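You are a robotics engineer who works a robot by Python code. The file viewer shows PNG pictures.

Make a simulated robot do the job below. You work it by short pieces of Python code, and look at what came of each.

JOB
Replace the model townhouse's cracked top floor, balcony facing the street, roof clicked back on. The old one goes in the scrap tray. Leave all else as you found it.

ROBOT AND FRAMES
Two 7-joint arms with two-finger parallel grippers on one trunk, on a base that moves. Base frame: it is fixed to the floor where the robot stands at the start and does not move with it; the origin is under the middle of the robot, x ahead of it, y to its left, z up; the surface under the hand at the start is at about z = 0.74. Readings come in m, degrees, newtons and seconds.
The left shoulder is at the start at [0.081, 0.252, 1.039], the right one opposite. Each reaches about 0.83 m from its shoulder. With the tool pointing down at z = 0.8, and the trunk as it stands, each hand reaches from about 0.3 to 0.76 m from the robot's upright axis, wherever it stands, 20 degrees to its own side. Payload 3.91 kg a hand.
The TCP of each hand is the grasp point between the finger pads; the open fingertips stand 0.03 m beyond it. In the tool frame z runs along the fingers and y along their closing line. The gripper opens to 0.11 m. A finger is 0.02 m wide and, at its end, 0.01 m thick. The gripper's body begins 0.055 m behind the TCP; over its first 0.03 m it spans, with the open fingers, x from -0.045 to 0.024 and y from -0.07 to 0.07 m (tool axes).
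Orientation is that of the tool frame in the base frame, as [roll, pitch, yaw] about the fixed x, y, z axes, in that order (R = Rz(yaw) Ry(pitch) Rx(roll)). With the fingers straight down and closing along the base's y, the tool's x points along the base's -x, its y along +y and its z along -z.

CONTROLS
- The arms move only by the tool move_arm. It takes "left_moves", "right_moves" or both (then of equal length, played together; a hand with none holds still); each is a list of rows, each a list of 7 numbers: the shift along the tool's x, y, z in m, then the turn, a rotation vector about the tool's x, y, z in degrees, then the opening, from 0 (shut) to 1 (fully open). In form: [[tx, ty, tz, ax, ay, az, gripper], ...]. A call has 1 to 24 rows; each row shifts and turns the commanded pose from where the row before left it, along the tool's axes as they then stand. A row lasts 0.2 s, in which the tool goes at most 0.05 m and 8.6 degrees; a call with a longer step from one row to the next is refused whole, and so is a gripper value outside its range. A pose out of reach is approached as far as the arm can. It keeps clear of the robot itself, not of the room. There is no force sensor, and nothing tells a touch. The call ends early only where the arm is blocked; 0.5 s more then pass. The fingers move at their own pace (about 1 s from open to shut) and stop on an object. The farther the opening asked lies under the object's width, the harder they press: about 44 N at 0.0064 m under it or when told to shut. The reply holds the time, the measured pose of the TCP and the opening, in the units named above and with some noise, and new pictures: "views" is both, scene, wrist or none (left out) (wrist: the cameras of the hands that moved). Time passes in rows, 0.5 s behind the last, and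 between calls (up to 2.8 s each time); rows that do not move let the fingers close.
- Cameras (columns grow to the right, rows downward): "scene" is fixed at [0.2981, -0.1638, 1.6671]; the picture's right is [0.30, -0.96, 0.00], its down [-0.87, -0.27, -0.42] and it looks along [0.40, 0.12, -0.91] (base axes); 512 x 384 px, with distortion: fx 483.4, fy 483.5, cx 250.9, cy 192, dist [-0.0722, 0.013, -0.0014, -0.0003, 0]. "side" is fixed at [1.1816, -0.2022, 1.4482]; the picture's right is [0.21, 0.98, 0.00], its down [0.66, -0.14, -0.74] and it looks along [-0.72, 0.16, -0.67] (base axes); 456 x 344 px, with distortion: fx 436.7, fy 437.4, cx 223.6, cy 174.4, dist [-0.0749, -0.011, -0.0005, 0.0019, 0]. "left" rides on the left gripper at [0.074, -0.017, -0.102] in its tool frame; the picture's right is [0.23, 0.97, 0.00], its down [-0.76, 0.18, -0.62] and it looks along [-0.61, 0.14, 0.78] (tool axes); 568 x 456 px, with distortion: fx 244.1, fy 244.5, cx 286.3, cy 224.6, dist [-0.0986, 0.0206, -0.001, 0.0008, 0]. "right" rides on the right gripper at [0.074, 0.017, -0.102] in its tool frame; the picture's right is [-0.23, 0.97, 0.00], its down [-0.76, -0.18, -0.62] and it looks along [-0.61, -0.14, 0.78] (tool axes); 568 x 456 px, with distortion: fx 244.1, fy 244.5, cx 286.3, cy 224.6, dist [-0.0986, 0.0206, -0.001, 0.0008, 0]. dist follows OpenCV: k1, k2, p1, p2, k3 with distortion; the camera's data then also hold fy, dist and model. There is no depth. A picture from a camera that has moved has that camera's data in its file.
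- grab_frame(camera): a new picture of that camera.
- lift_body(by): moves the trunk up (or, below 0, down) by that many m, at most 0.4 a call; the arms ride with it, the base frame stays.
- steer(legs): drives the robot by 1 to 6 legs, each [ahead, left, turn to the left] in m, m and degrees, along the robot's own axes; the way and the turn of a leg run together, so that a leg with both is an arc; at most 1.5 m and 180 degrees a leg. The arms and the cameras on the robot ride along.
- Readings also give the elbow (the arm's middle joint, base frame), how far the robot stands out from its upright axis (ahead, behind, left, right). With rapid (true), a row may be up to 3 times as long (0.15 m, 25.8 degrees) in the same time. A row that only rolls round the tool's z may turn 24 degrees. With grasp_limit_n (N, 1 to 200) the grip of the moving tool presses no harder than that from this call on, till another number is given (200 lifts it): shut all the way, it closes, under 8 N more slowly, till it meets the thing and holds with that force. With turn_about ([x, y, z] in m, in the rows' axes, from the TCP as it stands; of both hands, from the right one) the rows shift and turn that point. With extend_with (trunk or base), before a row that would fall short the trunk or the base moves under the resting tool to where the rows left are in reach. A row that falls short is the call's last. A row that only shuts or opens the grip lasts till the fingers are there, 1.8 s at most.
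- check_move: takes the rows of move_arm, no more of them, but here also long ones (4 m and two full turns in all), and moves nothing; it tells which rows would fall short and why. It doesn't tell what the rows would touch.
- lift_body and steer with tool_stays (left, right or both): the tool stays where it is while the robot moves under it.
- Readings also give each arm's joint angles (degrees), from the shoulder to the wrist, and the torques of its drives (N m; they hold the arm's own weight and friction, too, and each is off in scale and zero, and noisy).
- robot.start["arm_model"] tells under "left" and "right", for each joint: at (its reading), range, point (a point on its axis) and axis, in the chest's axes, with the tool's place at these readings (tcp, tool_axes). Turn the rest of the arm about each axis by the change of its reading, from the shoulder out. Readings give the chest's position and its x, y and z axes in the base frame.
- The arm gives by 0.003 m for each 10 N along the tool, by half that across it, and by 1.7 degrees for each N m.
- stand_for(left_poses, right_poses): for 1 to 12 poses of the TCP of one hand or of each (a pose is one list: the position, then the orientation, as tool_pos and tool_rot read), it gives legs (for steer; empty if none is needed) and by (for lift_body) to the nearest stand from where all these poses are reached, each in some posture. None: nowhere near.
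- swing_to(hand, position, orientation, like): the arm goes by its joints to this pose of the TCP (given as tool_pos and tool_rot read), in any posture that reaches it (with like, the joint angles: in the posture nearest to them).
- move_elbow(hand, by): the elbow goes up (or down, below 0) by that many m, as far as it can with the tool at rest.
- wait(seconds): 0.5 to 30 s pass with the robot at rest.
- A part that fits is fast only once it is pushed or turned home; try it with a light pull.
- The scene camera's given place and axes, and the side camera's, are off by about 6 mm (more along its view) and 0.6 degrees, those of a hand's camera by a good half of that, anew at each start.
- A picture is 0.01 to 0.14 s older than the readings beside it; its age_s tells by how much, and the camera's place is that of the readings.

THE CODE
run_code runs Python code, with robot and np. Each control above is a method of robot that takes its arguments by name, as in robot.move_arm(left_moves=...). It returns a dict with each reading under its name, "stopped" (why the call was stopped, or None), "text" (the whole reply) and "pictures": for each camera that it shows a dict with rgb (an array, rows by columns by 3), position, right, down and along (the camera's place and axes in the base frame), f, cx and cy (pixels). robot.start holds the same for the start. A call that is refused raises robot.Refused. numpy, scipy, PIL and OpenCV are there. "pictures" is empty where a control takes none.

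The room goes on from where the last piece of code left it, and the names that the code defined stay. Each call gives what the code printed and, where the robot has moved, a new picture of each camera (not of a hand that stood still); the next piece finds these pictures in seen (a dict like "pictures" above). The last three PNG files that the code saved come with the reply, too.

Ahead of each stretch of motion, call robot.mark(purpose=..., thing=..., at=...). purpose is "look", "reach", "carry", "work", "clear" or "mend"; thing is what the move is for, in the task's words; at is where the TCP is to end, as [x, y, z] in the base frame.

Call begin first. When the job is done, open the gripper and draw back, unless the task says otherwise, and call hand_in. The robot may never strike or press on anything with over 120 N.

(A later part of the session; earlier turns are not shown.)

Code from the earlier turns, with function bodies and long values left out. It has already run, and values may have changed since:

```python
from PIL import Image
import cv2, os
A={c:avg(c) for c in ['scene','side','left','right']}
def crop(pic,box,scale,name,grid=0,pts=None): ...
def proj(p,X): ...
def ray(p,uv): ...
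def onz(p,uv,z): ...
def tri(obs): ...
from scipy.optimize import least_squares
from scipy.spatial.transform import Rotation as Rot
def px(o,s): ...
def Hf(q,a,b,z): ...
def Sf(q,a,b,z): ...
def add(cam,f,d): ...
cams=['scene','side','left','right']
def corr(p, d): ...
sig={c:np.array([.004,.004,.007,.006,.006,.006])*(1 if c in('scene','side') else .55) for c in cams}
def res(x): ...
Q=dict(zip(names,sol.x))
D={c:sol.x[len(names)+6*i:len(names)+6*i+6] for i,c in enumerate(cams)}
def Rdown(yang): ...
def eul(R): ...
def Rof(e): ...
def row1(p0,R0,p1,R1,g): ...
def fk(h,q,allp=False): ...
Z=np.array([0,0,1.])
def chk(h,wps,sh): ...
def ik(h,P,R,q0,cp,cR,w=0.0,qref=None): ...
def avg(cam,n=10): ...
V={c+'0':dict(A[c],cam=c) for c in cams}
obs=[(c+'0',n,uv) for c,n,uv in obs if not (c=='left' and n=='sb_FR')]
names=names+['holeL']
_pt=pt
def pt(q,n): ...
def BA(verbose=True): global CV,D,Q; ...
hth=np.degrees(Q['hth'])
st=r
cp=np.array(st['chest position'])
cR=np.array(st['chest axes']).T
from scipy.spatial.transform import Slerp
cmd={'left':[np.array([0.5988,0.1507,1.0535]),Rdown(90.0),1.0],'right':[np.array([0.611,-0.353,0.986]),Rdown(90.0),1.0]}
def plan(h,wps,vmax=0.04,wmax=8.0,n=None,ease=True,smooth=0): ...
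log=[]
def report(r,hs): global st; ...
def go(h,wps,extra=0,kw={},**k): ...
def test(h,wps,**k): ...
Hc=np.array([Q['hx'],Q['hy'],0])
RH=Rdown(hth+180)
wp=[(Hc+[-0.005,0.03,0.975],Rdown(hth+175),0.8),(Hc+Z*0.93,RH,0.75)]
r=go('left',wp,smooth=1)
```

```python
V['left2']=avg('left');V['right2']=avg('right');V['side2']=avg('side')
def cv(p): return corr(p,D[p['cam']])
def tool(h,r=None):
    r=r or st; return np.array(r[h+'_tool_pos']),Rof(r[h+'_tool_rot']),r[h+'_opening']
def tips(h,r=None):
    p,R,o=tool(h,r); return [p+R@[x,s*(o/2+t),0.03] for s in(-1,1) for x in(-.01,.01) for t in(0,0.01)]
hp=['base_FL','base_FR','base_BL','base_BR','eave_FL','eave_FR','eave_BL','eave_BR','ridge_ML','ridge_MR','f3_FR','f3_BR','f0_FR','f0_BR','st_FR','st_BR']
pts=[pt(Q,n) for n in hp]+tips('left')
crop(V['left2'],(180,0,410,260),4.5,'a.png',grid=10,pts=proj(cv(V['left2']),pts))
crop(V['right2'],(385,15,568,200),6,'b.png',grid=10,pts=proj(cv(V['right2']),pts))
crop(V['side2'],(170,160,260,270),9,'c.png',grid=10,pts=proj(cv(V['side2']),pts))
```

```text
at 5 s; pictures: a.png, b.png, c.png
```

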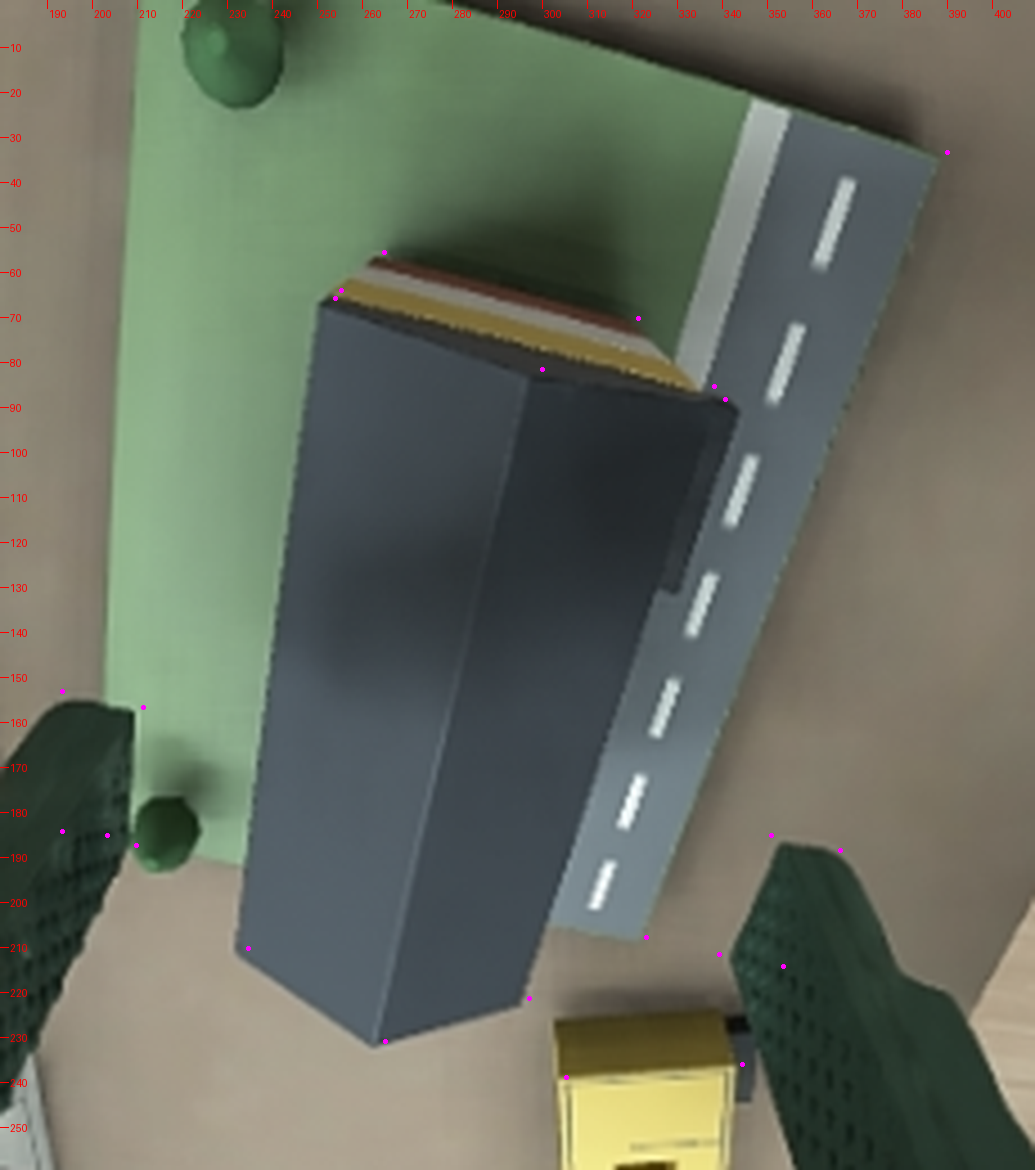

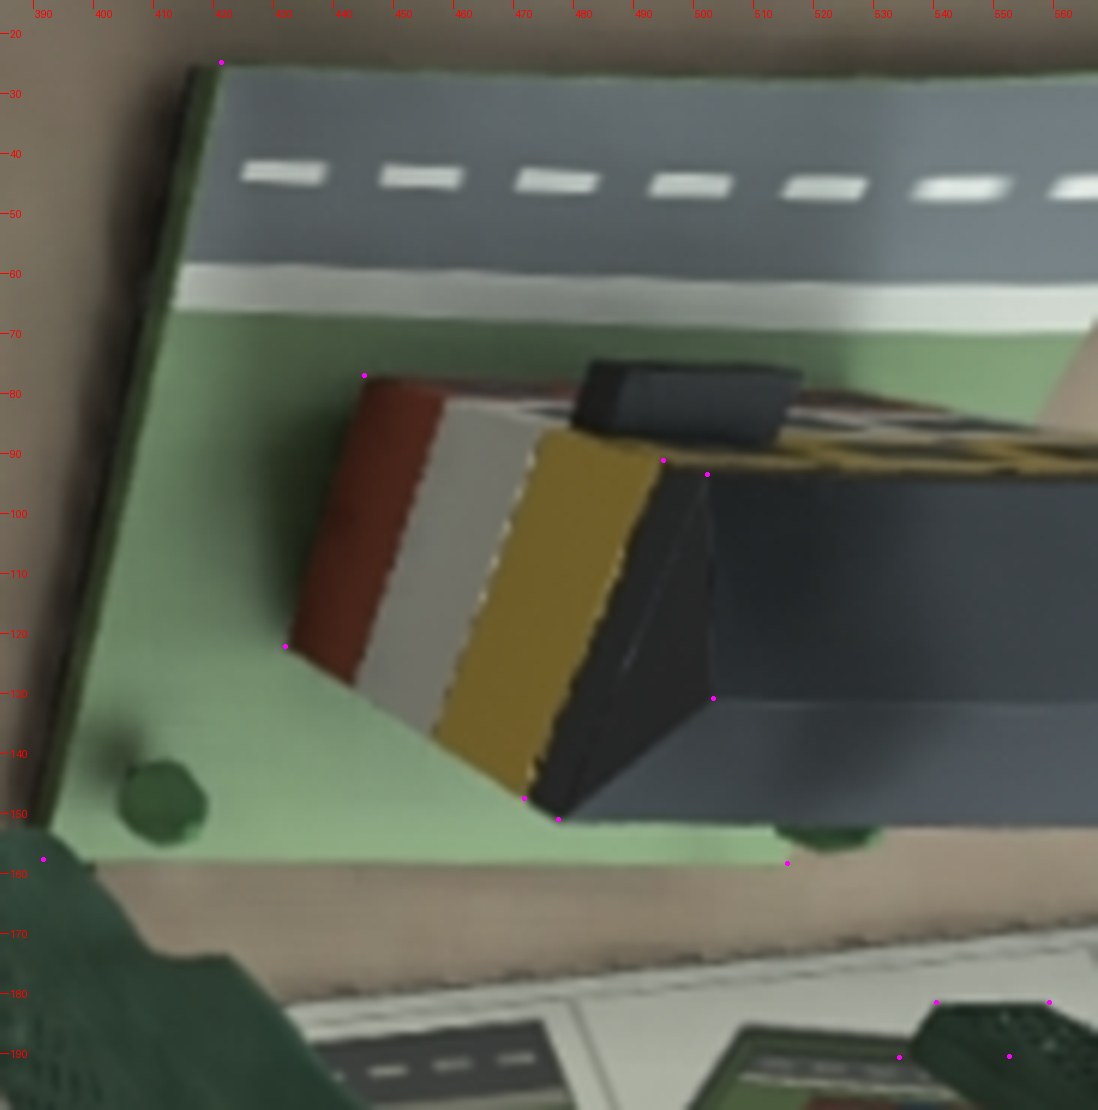

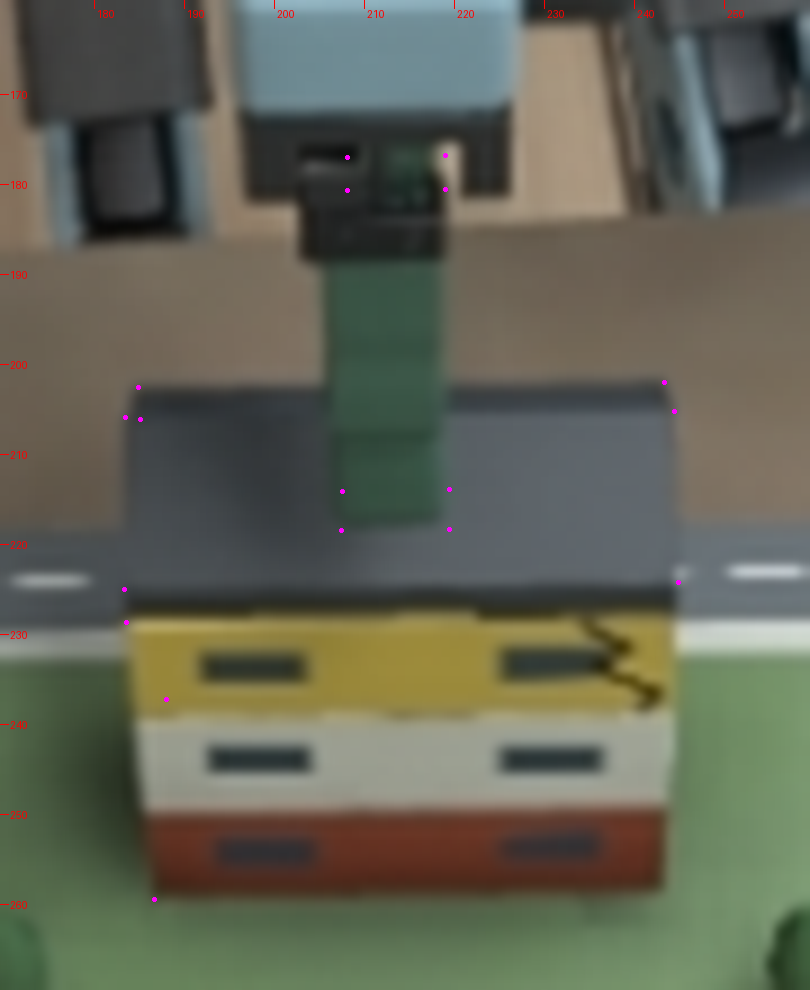

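```python
def mount(h):
    s=1 if h=='left' else -1
    al=np.array([-0.6073,0.1412*s,0.7818]);ri=np.array([0.2265*s,0.974,0]);al/=np.linalg.norm(al);ri-=al*(ri@al);ri/=np.linalg.norm(ri)
    return dict(A[h],position=np.array([0.0743,-0.0172*s,-0.1017]),right=ri,down=np.cross(al,ri),along=al,cam=h)
MT={h:mount(h) for h in('left','right')}
print(MT['left']['down'],MT['right']['down'])
def tipsT(o): return [[x,s*(o/2+t),0.03] for s in(-1,1) for x in(-.01,.01) for t in(0,0.01)]
def two(pic,b1,b2,s,name,pts):
    crop(pic,b1,s,'t1.png',grid=10,pts=pts);crop(pic,b2,s,'t2.png',grid=10,pts=pts)
    a,b=Image.open('t1.png'),Image.open('t2.png');im=Image.new('RGB',(a.width+b.width,max(a.height,b.height)));im.paste(a,(0,0));im.paste(b,(a.width,0));im.save(name);os.remove('t1.png');os.remove('t2.png')
def gam(pic,g=0.6): return dict(pic,rgb=((pic['rgb']/255.)**g*255).astype(np.uint8))
two(gam(V['left0']),(145,140,205,200),(350,180,410,240),10,'a.png',proj(cv(MT['left']),tipsT(0.11)))
two(gam(V['right0']),(165,180,225,240),(365,140,425,200),10,'b.png',proj(cv(MT['right']),tipsT(0.11)))
two(gam(V['left2']),(170,145,230,205),(330,175,390,235),10,'c.png',proj(cv(MT['left']),tipsT(0.0825)))
```

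```text
[-0.76149596  0.17708299 -0.62351064] [-0.76149596 -0.17708299 -0.62351064]
at 5 s; pictures: a.png, b.png, c.png
```

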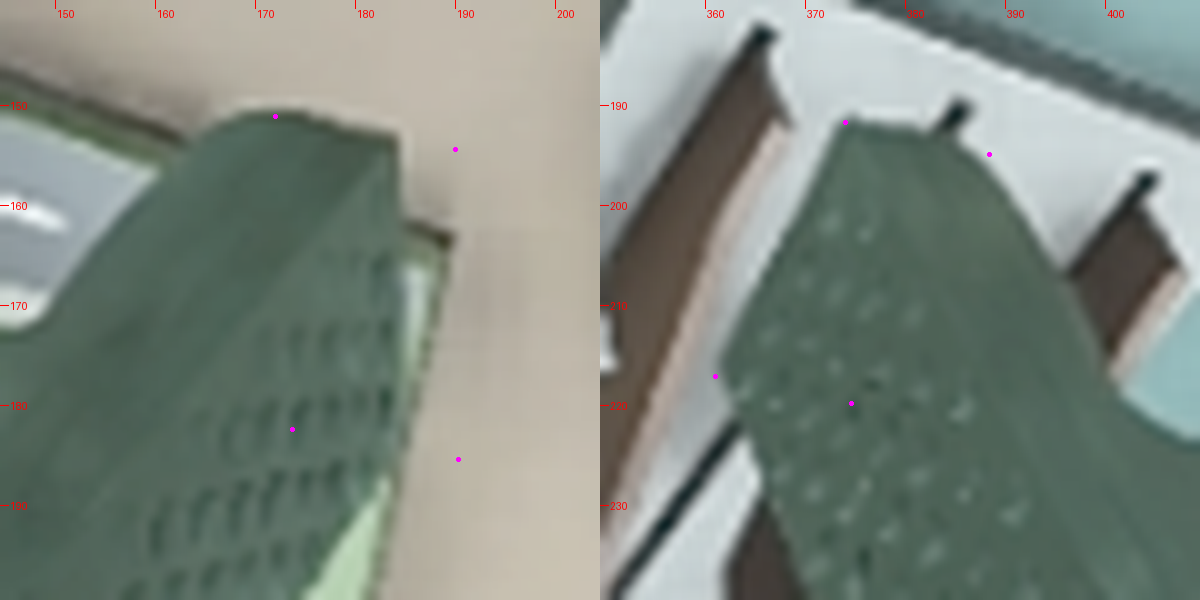

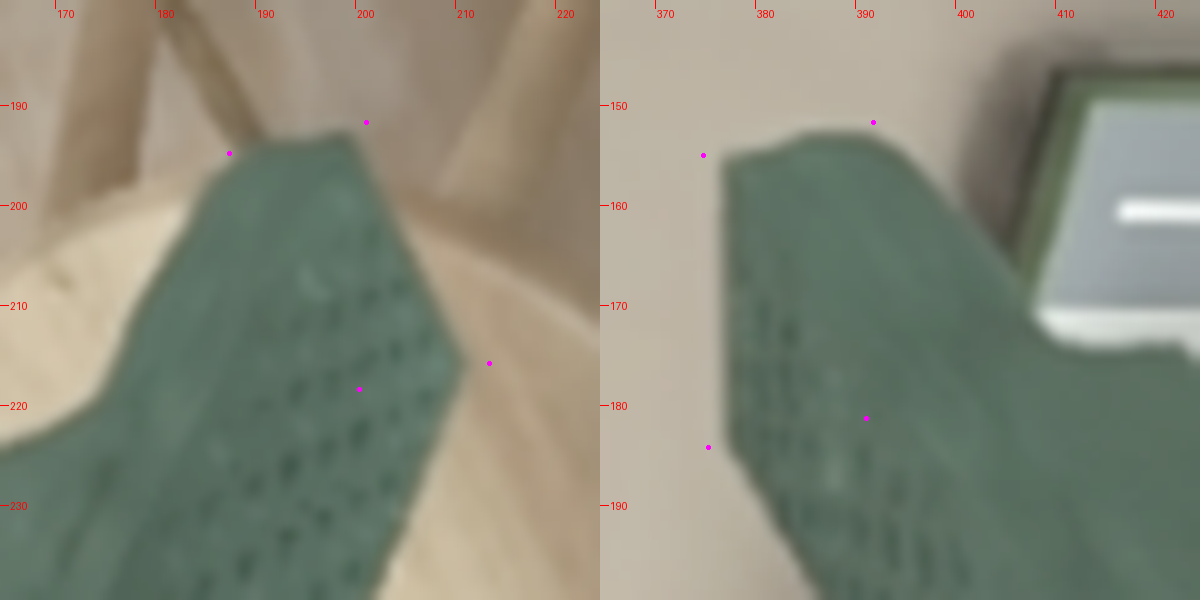

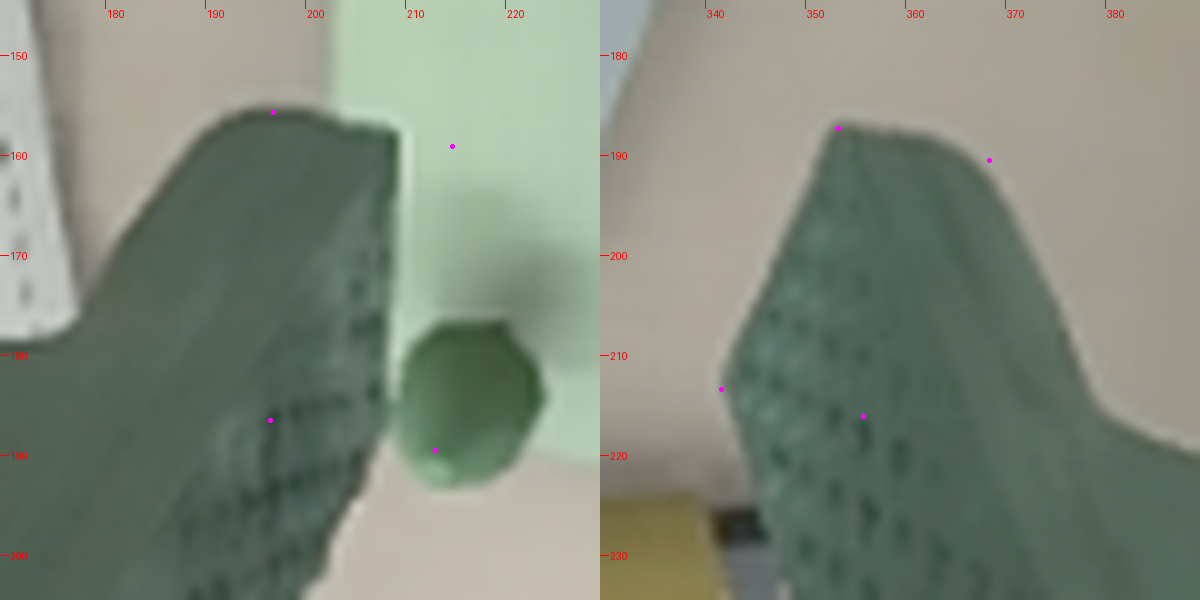

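```python
V['leftT']=dict(MT['left'],T=True);V['rightT']=dict(MT['right'],T=True)
names+=['fo','fw'];Q['fo']=0.001;Q['fw']=0.0095
TP={'l2':(np.array([0.6488,-0.1043,0.9303]),Rdown(hth+180))}
_pt2=pt
def pt(q,n):
    if isinstance(n,tuple):
        k,o,s,x=n[:4];t=n[4] if len(n)>4 else 0
        v=np.array([x*q['fw'],s*(o/2+q['fo']+t),0.03])
        return v if k=='T' else TP[k][0]+TP[k][1]@v
    return _pt2(q,n)
def addf(v,f,d):
    for n,uv in d: obs.append((v,n,f(*uv)))
addf('leftT',px((145,140),10),[(('T',.11,-1,1),(399,135))])
addf('leftT',px((350,180),10),[(('T',.11,1,1),(243,119)),(('T',.11,1,-1),(121,365))])
addf('leftT',px((170,145),10),[(('T',.0825,-1,1),(400,130)),(('T',.0825,-1,-1),(388,422))])
addf('leftT',px((330,175),10),[(('T',.0825,1,1),(236,121)),(('T',.0825,1,-1),(123,383))])
addf('rightT',px((165,180),10),[(('T',.11,-1,1),(349,130)),(('T',.11,-1,-1),(465,365))])
addf('rightT',px((365,140),10),[(('T',.11,1,1),(122,158)),(('T',.11,1,-1),(127,440))])
addf('side0',px((170,160),9),[(('l2',.0825,-1,1,0.008),(338,528)),(('l2',.0825,-1,-1,0.008),(442,526))])
add('left2',px((180,0),4.5),dict(base_FR=(940,157),base_FL=(640,941),eave_BR=(319,306),ridge_MR=(528,378),eave_BL=(235,953),ridge_ML=(373,1048),eave_FL=(522,1005),f0_BR=(373,257),f3_BR=(327,295),f0_FR=(628,322),st_BR=(558,1080),st_FR=(735,1067),sb_BR=(554,1022)))
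import inspect
def BA(verbose=True):
    global Q,D,CV,EE
    hv=[v for v in V if V[v]['cam'] in('left','right') and not V[v].get('T') and any(o[0]==v for o in obs)]
    n0=len(names)
    def unpack(x):
        q=dict(zip(names,x)); D={c:x[n0+6*i:n0+6*i+6] for i,c in enumerate(cams)}
        E={v:x[n0+24+6*i:n0+30+6*i] for i,v in enumerate(hv)}
        Cv={v:corr(V[v],D[V[v]['cam']]+E.get(v,0)) for v in byv}
        return q,D,E,Cv
    byv={}
    for v,n,uv in obs: byv.setdefault(v,[]).append((n,uv))
    def res(x):
        q,D,E,Cv=unpack(x)
        r=[((proj(Cv[v],[pt(q,n) for n,uv in l])-np.array([uv for n,uv in l]))/0.45).ravel() for v,l in byv.items()]
        r+=[D[c]/sig[c] for c in cams]+[E[v]/np.array([.0007]*3+[.0012]*3) for v in hv]
        r+=[[(q['fo'])/0.0015,(q['fw']-0.01)/0.001]]
        return np.concatenate(r)
    sol=least_squares(res,np.r_[[Q[n] for n in names],np.concatenate([D[c] for c in cams]),np.zeros(6*len(hv))],loss='soft_l1',x_scale=0.01)
    Q,D,EE,CV=unpack(sol.x);cov=np.linalg.inv(sol.jac.T@sol.jac)
    if verbose:
        print(', '.join(f"{n} {Q[n]:.4f}({cov[i,i]**.5*1e3:.1f})" for i,n in enumerate(names)));print(np.degrees([Q['hth'],Q['sth']]))
        for c in cams: print(c,np.round(D[c],4))
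        for v in EE: print(v,np.round(EE[v]*1e3,1))
        rr=res(sol.x)[:2*len(obs)].reshape(-1,2)*.45;ol=[(v,n) for v,l in byv.items() for n,uv in l]
        print(rr.std(0),[(o,np.round(r,1)) for o,r in zip(ol,rr) if np.abs(r).max()>1.0])
        print('roof bottom',Q['zb']+3*Q['H'])
BA()
print(V['left2']['position'], cmd['left'][0]+cmd['left'][1]@MT['left']['position'])
```

```text
hx 0.6501(0.4), hy -0.1031(0.4), hth -0.2020(1.9), zb 0.7579(0.8), BL 0.0997(0.3), BF 0.0798(0.3), BB 0.0794(0.6), L 0.0548(0.1), W 0.0277(0.1), H 0.0303(0.2), RL 0.0545(0.2), RW 0.0277(0.2), e 0.0098(0.4), rh 0.0200(0.3), sx 0.5799(0.5), sy 0.1067(0.5), sth 0.1158(3.8), zt 0.7408(1.0), hole 0.0106(0.2), holeL 0.0136(0.2), fo 0.0013(0.3), fw 0.0096(0.1)
[-11.57168539   6.63603104]
scene [ 0.0017 -0.0019 -0.015   0.0014  0.0047 -0.0081]
side [ 0.001   0.0024  0.0023  0.0012 -0.0004  0.0024]
left [ 0.003  -0.0002  0.0052 -0.0017  0.0012  0.007 ]
right [-0.0005  0.0008 -0.0038 -0.0005  0.001   0.0004]
left0 [-0.2  0.2 -0.4 -0.2 -0.6  0.2]
right0 [0.4 0.1 0.1 0.1 0.2 0.2]
left1 [ 0.3 -0.4  0.   0.3  0.2  0.5]
right1 [-0.   0.3 -0.3 -0.3  0.1  0. ]
left2 [-0.1 -1.1  0.2  0.   0.4 -0. ]
[0.28986077 0.28230341] [(('left1', 'f1_FR'), array([-1.2,  0.2]))]
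roof bottom 0.8488204823061993
[ 0.649  -0.1794  1.0322] [ 0.65132662 -0.18043378  1.0317    ]
at 5 s; pictures: none, as the robot has not moved
```

```python
def Mof(p): return np.stack([p['right'],p['down'],p['along']],1)
def implied(pc,h):
    m=cv(MT[h]);R=Mof(pc)@Mof(m).T;return pc['position']-R@m['position'],R
p_,R_=implied(CV['left2'],'left')
print(p_,cmd['left'][0],Rot.from_matrix(R_@cmd['left'][1].T).as_rotvec(degrees=True))
cmd['left'][0]=p_.copy()
hth=np.degrees(Q['hth']); sth=np.degrees(Q['sth']);Hc=np.array([Q['hx'],Q['hy'],0]);RH=Rdown(hth+180)
robot.mark(purpose="reach",thing="roof",at=[float(v) for v in Hc+Z*0.8803])
r=go('left',[(Hc+Z*0.8803,RH,0.62)],vmax=0.02,kw=dict(views='none'))
V['left3']=avg('left');V['right3']=avg('right');V['side3']=avg('side')
pts=[pt(Q,n) for n in hp]+[cmd['left'][0]+RH@np.array(t) for t in tipsT(st['left_opening']+0.0026)]
crop(gam(V['left3']),(170,20,420,290),4,'a.png',grid=10,pts=proj(cv(V['left3']),pts))
crop(gam(V['right3']),(440,50,568,180),8,'b.png',grid=10,pts=proj(CV['right1'],pts))
crop(V['side3'],(170,180,260,270),10,'c.png',grid=10,pts=proj(cv(V['side3']),pts))
```

```text
[ 0.64682873 -0.10374113  0.92978714] [ 0.64936649 -0.10419411  0.93      ] [0.09700117 0.0524443  0.20409801]
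left pos [0.6512, -0.104, 0.8813] diff mm [ 1.1 -0.9  1. ] rotdiff [ 0.08 -0.12  0.07] open 0.0685
   q [133.6, -6.0, -98.1, 72.2, -77.6, 84.6, -24.5] tau [18.07, 1.57, 7.63, -0.65, -0.04, 0.0, -0.23] chest [0.2136, -0.0, 1.0515]
at 7 s; pictures: scene, left, side, a.png, b.png, c.png
```

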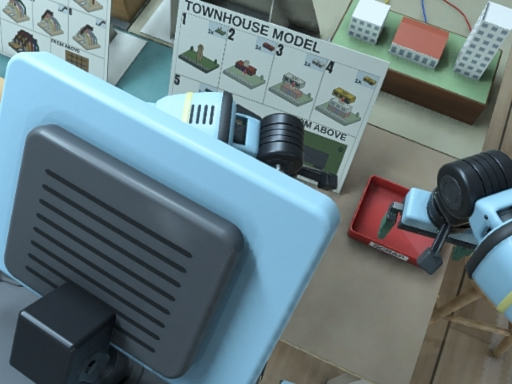

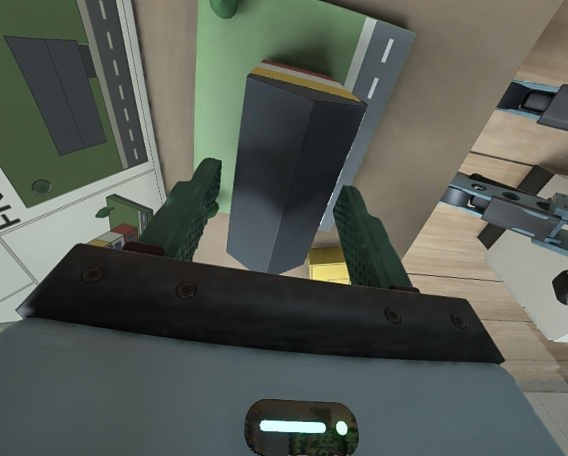

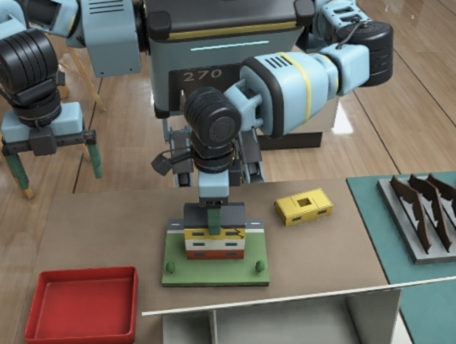

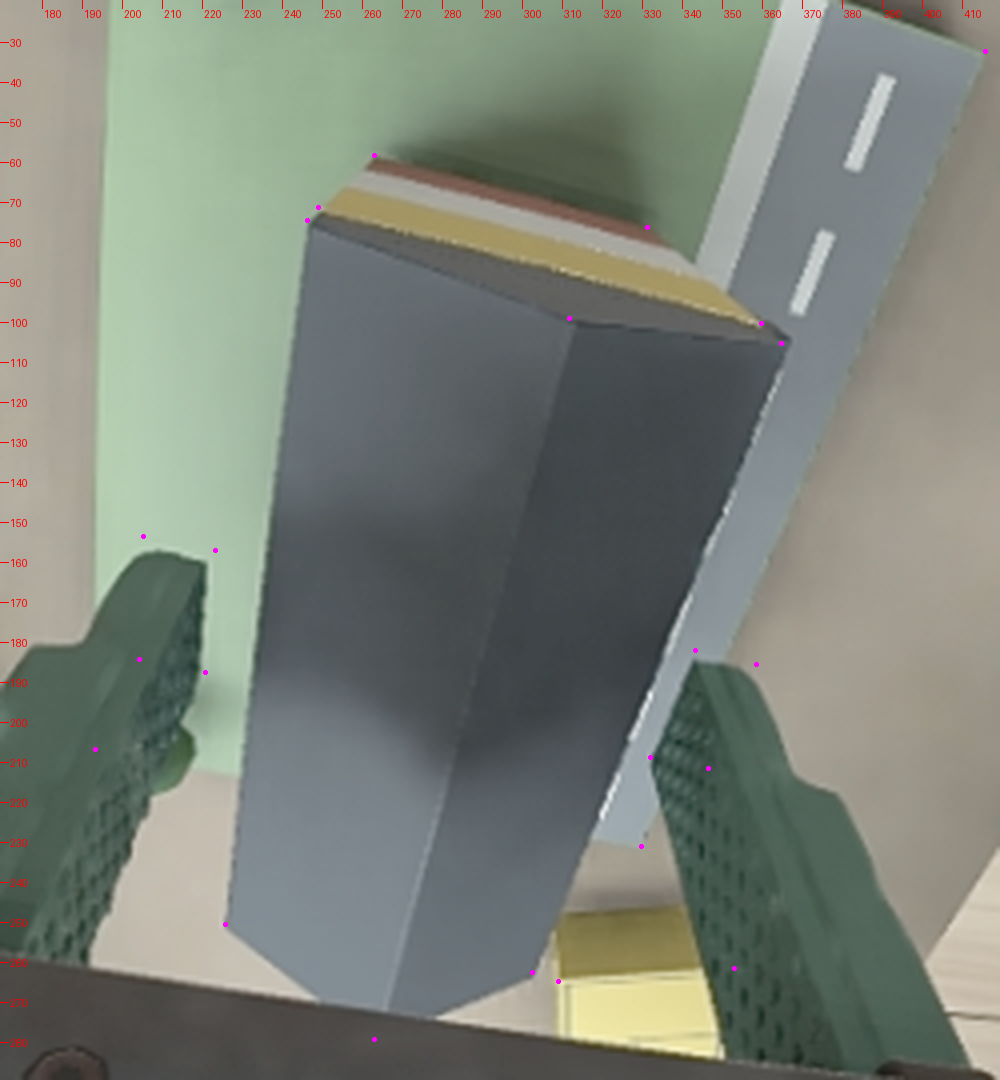

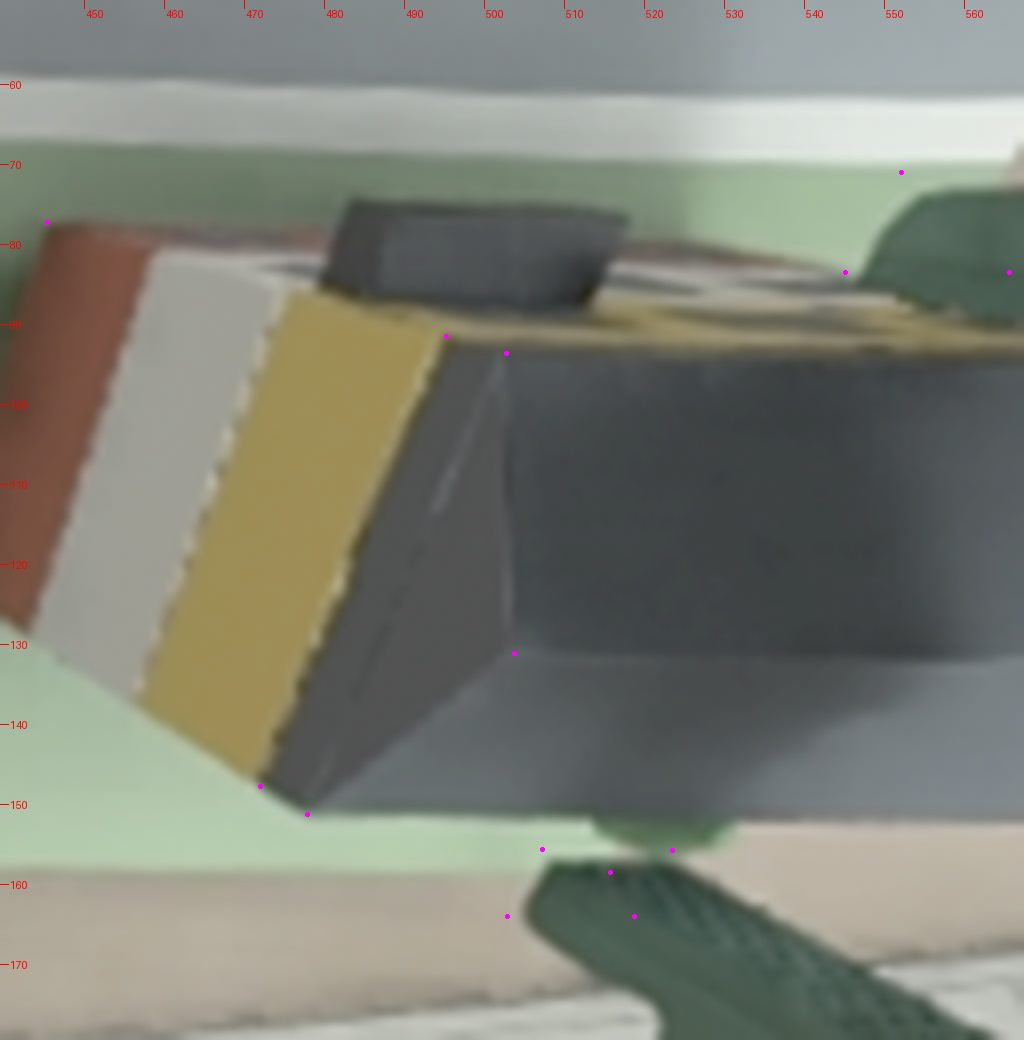

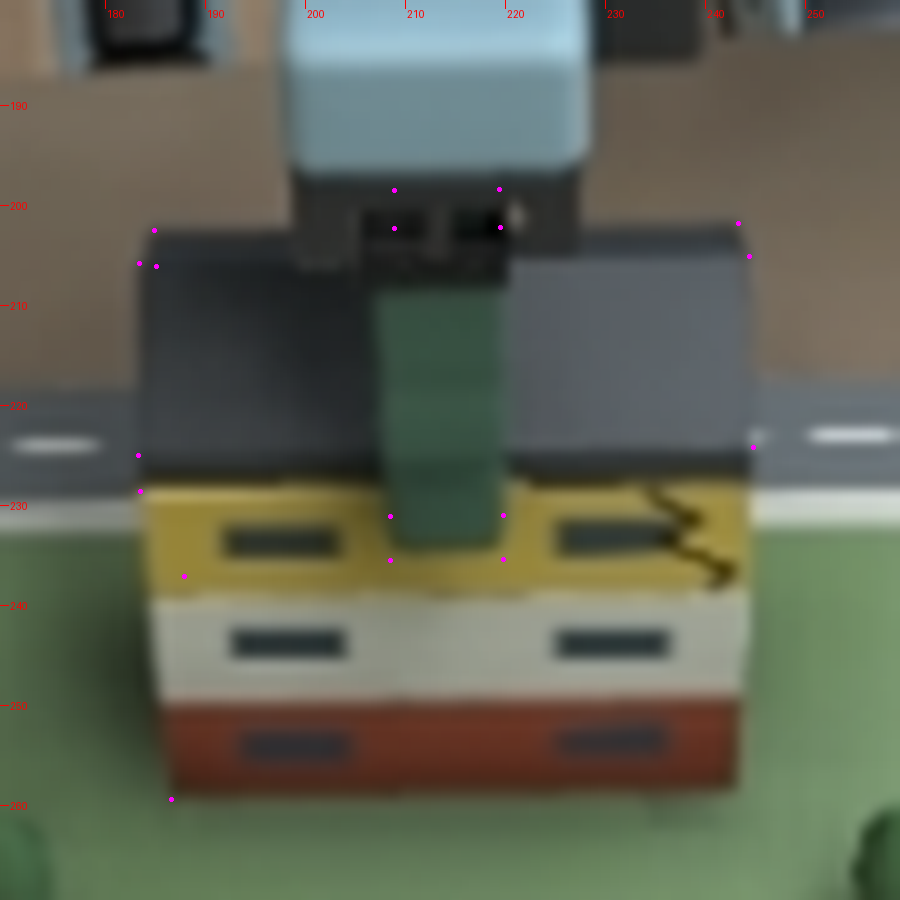

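```python
f=px((170,20),4)
add('left3',f,dict(base_FR=(985,54),base_FL=(640,848),f0_BR=(375,157),f0_FR=(651,229),f3_BR=(320,212),f3_FR=(766,327),eave_BR=(308,226),eave_FR=(788,347),ridge_MR=(574,323),eave_BL=(225,929),eave_FL=(533,977)))
addf('leftT',f,[(('T',.0685,-1,1),(206,563)),(('T',.0685,1,1),(694,661)),(('T',.0685,1,-1),(651,765))])
BA()
p_,R_=implied(CV['left3'],'left')
hth=np.degrees(Q['hth']); Hc=np.array([Q['hx'],Q['hy'],0]);RH=Rdown(hth+180)
print(p_,cmd['left'][0],Rot.from_matrix(R_@RH.T).as_rotvec(degrees=True), 'in tool',RH.T@(Hc+Z*(Q['zb']+3*Q['H'])-p_))
```

```text
hx 0.6500(0.4), hy -0.1030(0.4), hth -0.2023(1.7), zb 0.7581(0.8), BL 0.0997(0.2), BF 0.0797(0.3), BB 0.0794(0.6), L 0.0548(0.1), W 0.0278(0.1), H 0.0304(0.2), RL 0.0546(0.1), RW 0.0278(0.1), e 0.0098(0.4), rh 0.0200(0.3), sx 0.5799(0.5), sy 0.1067(0.5), sth 0.1156(3.7), zt 0.7411(0.9), hole 0.0106(0.2), holeL 0.0136(0.2), fo 0.0015(0.2), fw 0.0097(0.1)
[-11.59009442   6.6259042 ]
scene [ 0.0016 -0.0019 -0.0153  0.0015  0.0048 -0.008 ]
side [ 0.001   0.0028  0.0019  0.002  -0.0003  0.0025]
left [ 0.0029 -0.0003  0.0049 -0.0022  0.0017  0.0073]
right [-0.0004  0.0008 -0.0043 -0.0008  0.0005  0.0004]
left0 [-0.3  0.2 -0.5 -0.3 -0.7  0.2]
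right0 [0.4 0.1 0.1 0.1 0.2 0.2]
left1 [ 0.3 -0.3 -0.1  0.2  0.1  0.4]
right1 [-0.   0.3 -0.3 -0.3  0.1  0. ]
left2 [-0.1 -0.9  0.2  0.1  0.2 -0. ]
left3 [-0.2 -0.4  0.4  0.1  0.4  0.1]
[0.29961392 0.2793848 ] [(('left1', 'f1_FR'), array([-1.2,  0.2]))]
roof bottom 0.8491187937914288
[ 0.65085495 -0.10241127  0.88085089] [ 0.65005638 -0.10305695  0.8803    ] [0.0842514  0.04542398 0.29426281] in tool [0.0007721  0.00069887 0.03173209]
at 7 s; pictures: none, as the robot has not moved
```

```python
cmd['left'][0]=p_.copy()
G=Hc+Z*0.8805
RG=Rdown(hth+180-0.15)
robot.mark(purpose="work",thing="roof",at=[float(v) for v in G+Z*0.008])
rows,end=plan('left',[(G,RG,0.62)],n=1);rows+=[[0,0,0,0,0,0,0.0]];end[2]=0.0
r=robot.move_arm(left_moves=rows,grasp_limit_n=40);cmd['left']=end;report(r,['left'])
V['left4']=avg('left',4);V['right4']=avg('right',4);V['side4']=avg('side',4)
r=go('left',[(G+Z*0.008,None,0)],n=4,ease=False)
V['left5']=avg('left',4);V['right5']=avg('right',4);V['side5']=avg('side',4)
def pair(p1,p2,box,s,name,g=0.7):
    crop(gam(p1,g),box,s,'t1.png',grid=10);crop(gam(p2,g),box,s,'t2.png',grid=10)
    a,b=Image.open('t1.png'),Image.open('t2.png');im=Image.new('RGB',(a.width+b.width,a.height));im.paste(a,(0,0));im.paste(b,(a.width,0));im.save(name);os.remove('t1.png');os.remove('t2.png')
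pair(V['side4'],V['side5'],(155,180,275,295),6,'a.png')
pair(V['right4'],V['right5'],(400,15,568,180),4.2,'b.png')
pair(V['left4'],V['left5'],(180,20,420,290),3,'c.png')
```

```text
left pos [0.6505, -0.1044, 0.8814] diff mm [ 0.5 -1.4  0.9] rotdiff [ 0.1  -0.02  0.04] open 0.055
   q [133.6, -6.0, -98.1, 72.4, -77.6, 84.6, -24.6] tau [18.31, 1.18, 7.83, -0.42, 0.04, -0.01, -0.26] chest [0.2136, -0.0, 1.0515]
left pos [0.6501, -0.1035, 0.8889] diff mm [ 0.1 -0.5  0.4] rotdiff [ 0.1  -0.02  0.04] open 0.055
   q [134.2, -5.9, -97.5, 72.3, -77.2, 85.3, -24.7] tau [18.71, 1.48, 7.91, -0.58, 0.06, 0.19, -0.23] chest [0.2137, -0.0, 1.0515]
at 9 s; pictures: scene, left, side, a.png, b.png, c.png
```

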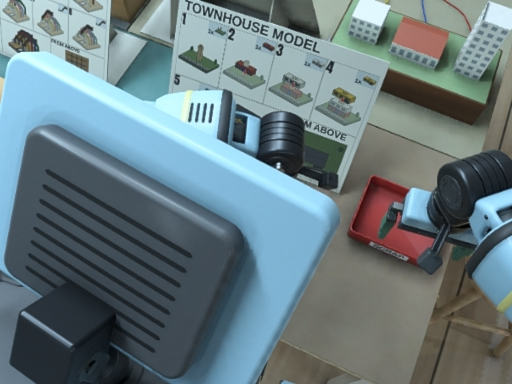

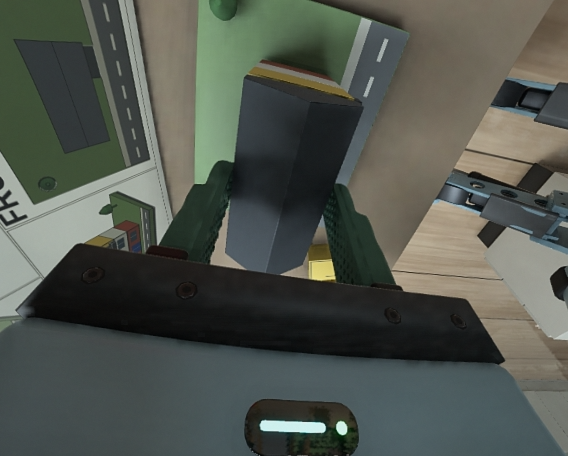

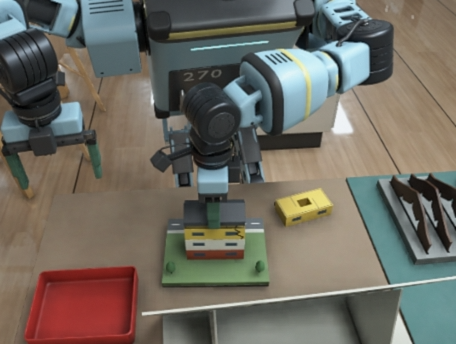

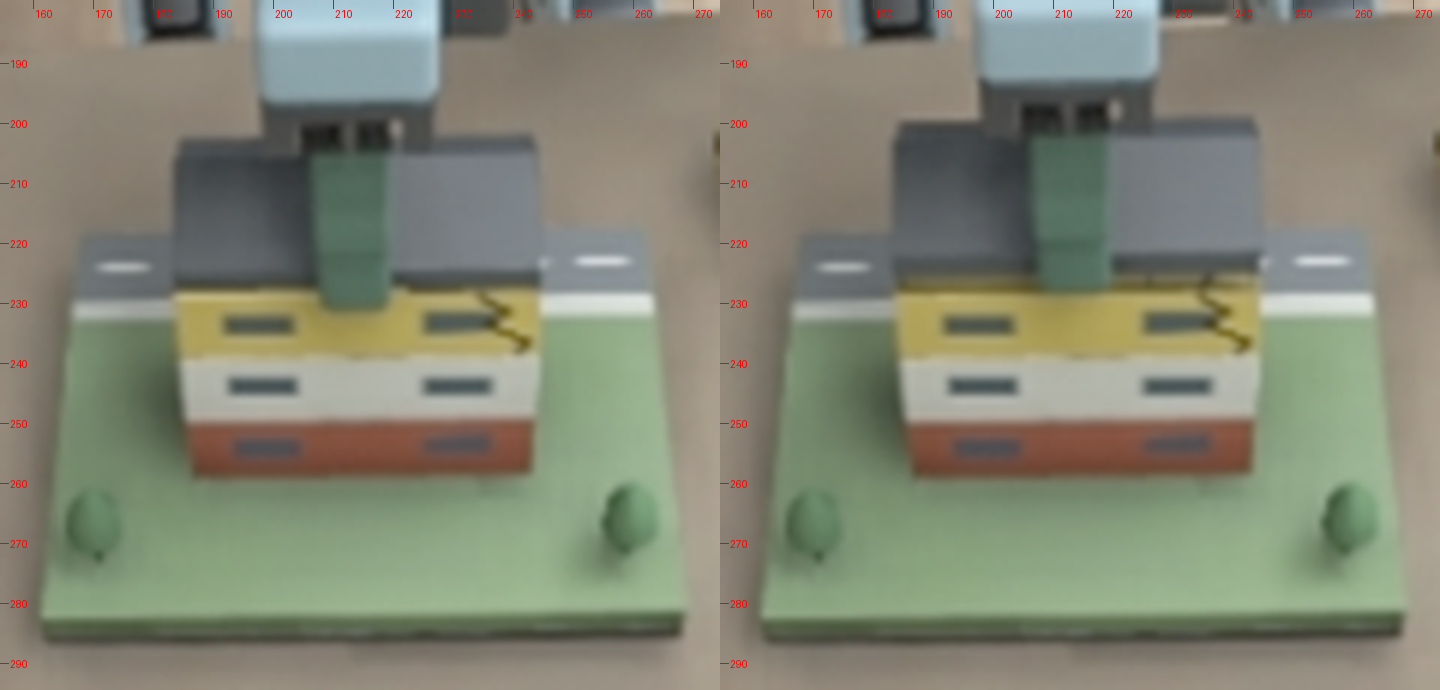

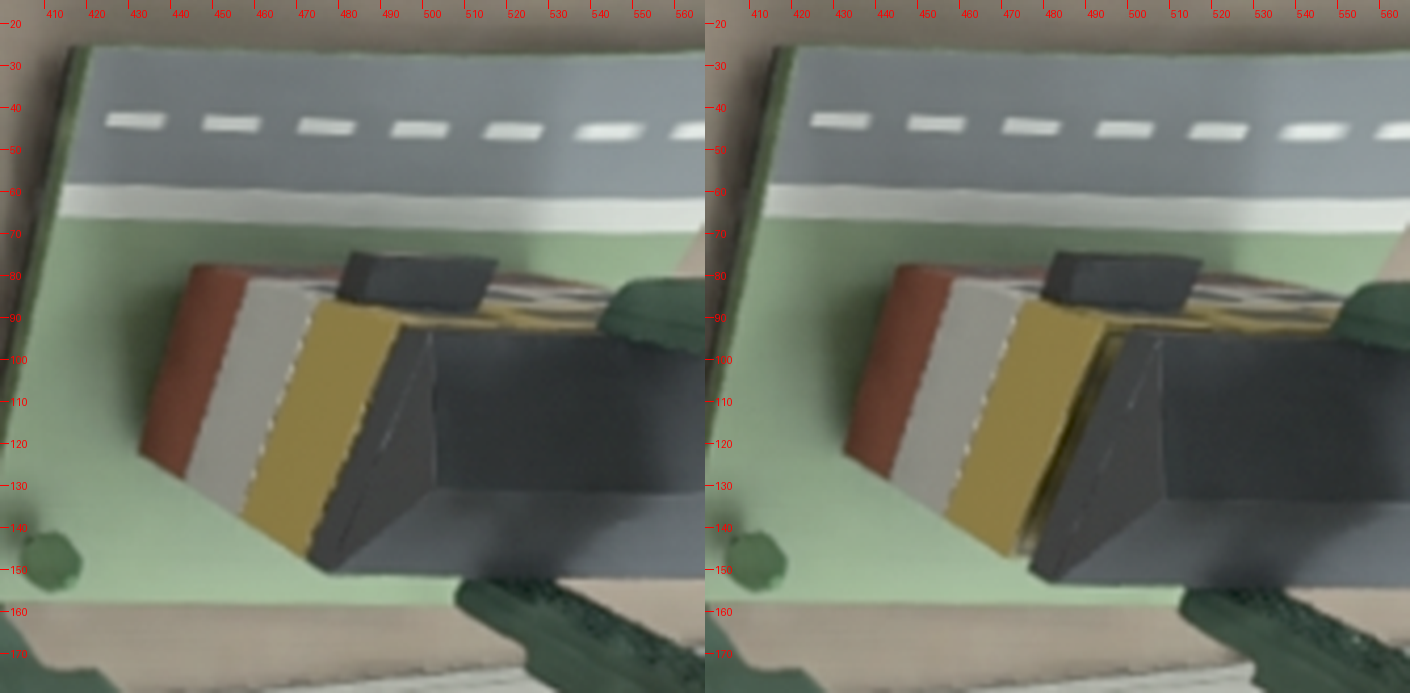

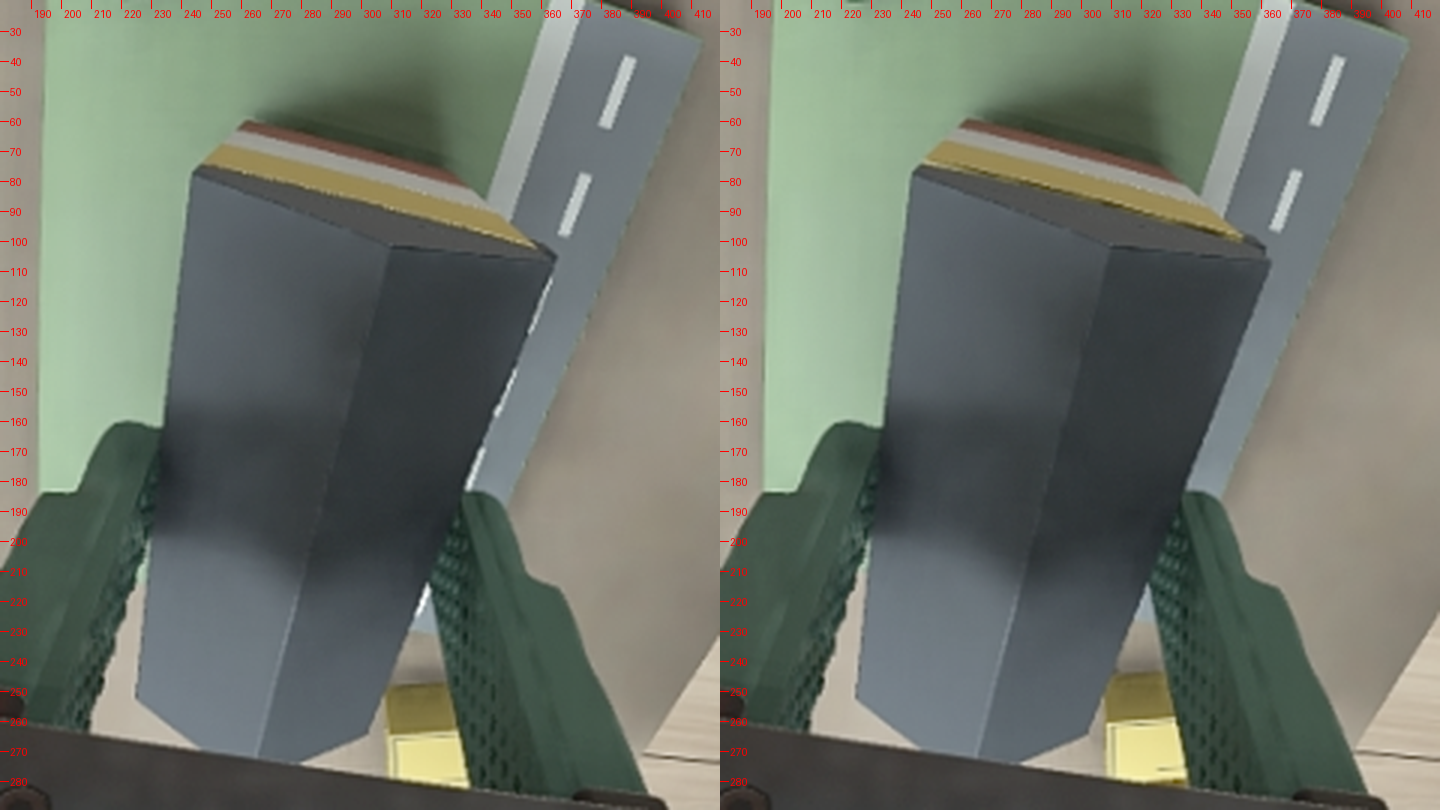

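```python
robot.mark(purpose="carry",thing="roof",at=[float(v) for v in G+Z*0.06])
r=go('left',[(G+Z*0.06,None,0)],vmax=0.02,kw=dict(views='none'))
V['left6']=avg('left',4);V['right6']=avg('right',6);V['side6']=avg('side',6)
crop(gam(V['side6'],.7),(155,160,275,295),8,'a.png',grid=10)
crop(gam(V['right6'],.7),(420,50,568,200),7,'b.png',grid=10)
```

```text
left pos [0.6501, -0.1051, 0.9416] diff mm [ 0.1 -2.1  1.1] rotdiff [ 0.1  -0.02  0.04] open 0.055
   q [138.4, -6.2, -93.9, 70.2, -74.2, 90.0, -25.8] tau [18.33, 2.4, 7.51, -0.61, 0.0, 0.12, -0.21] chest [0.2137, -0.0, 1.0515]
at 10 s; pictures: scene, left, side, a.png, b.png
```

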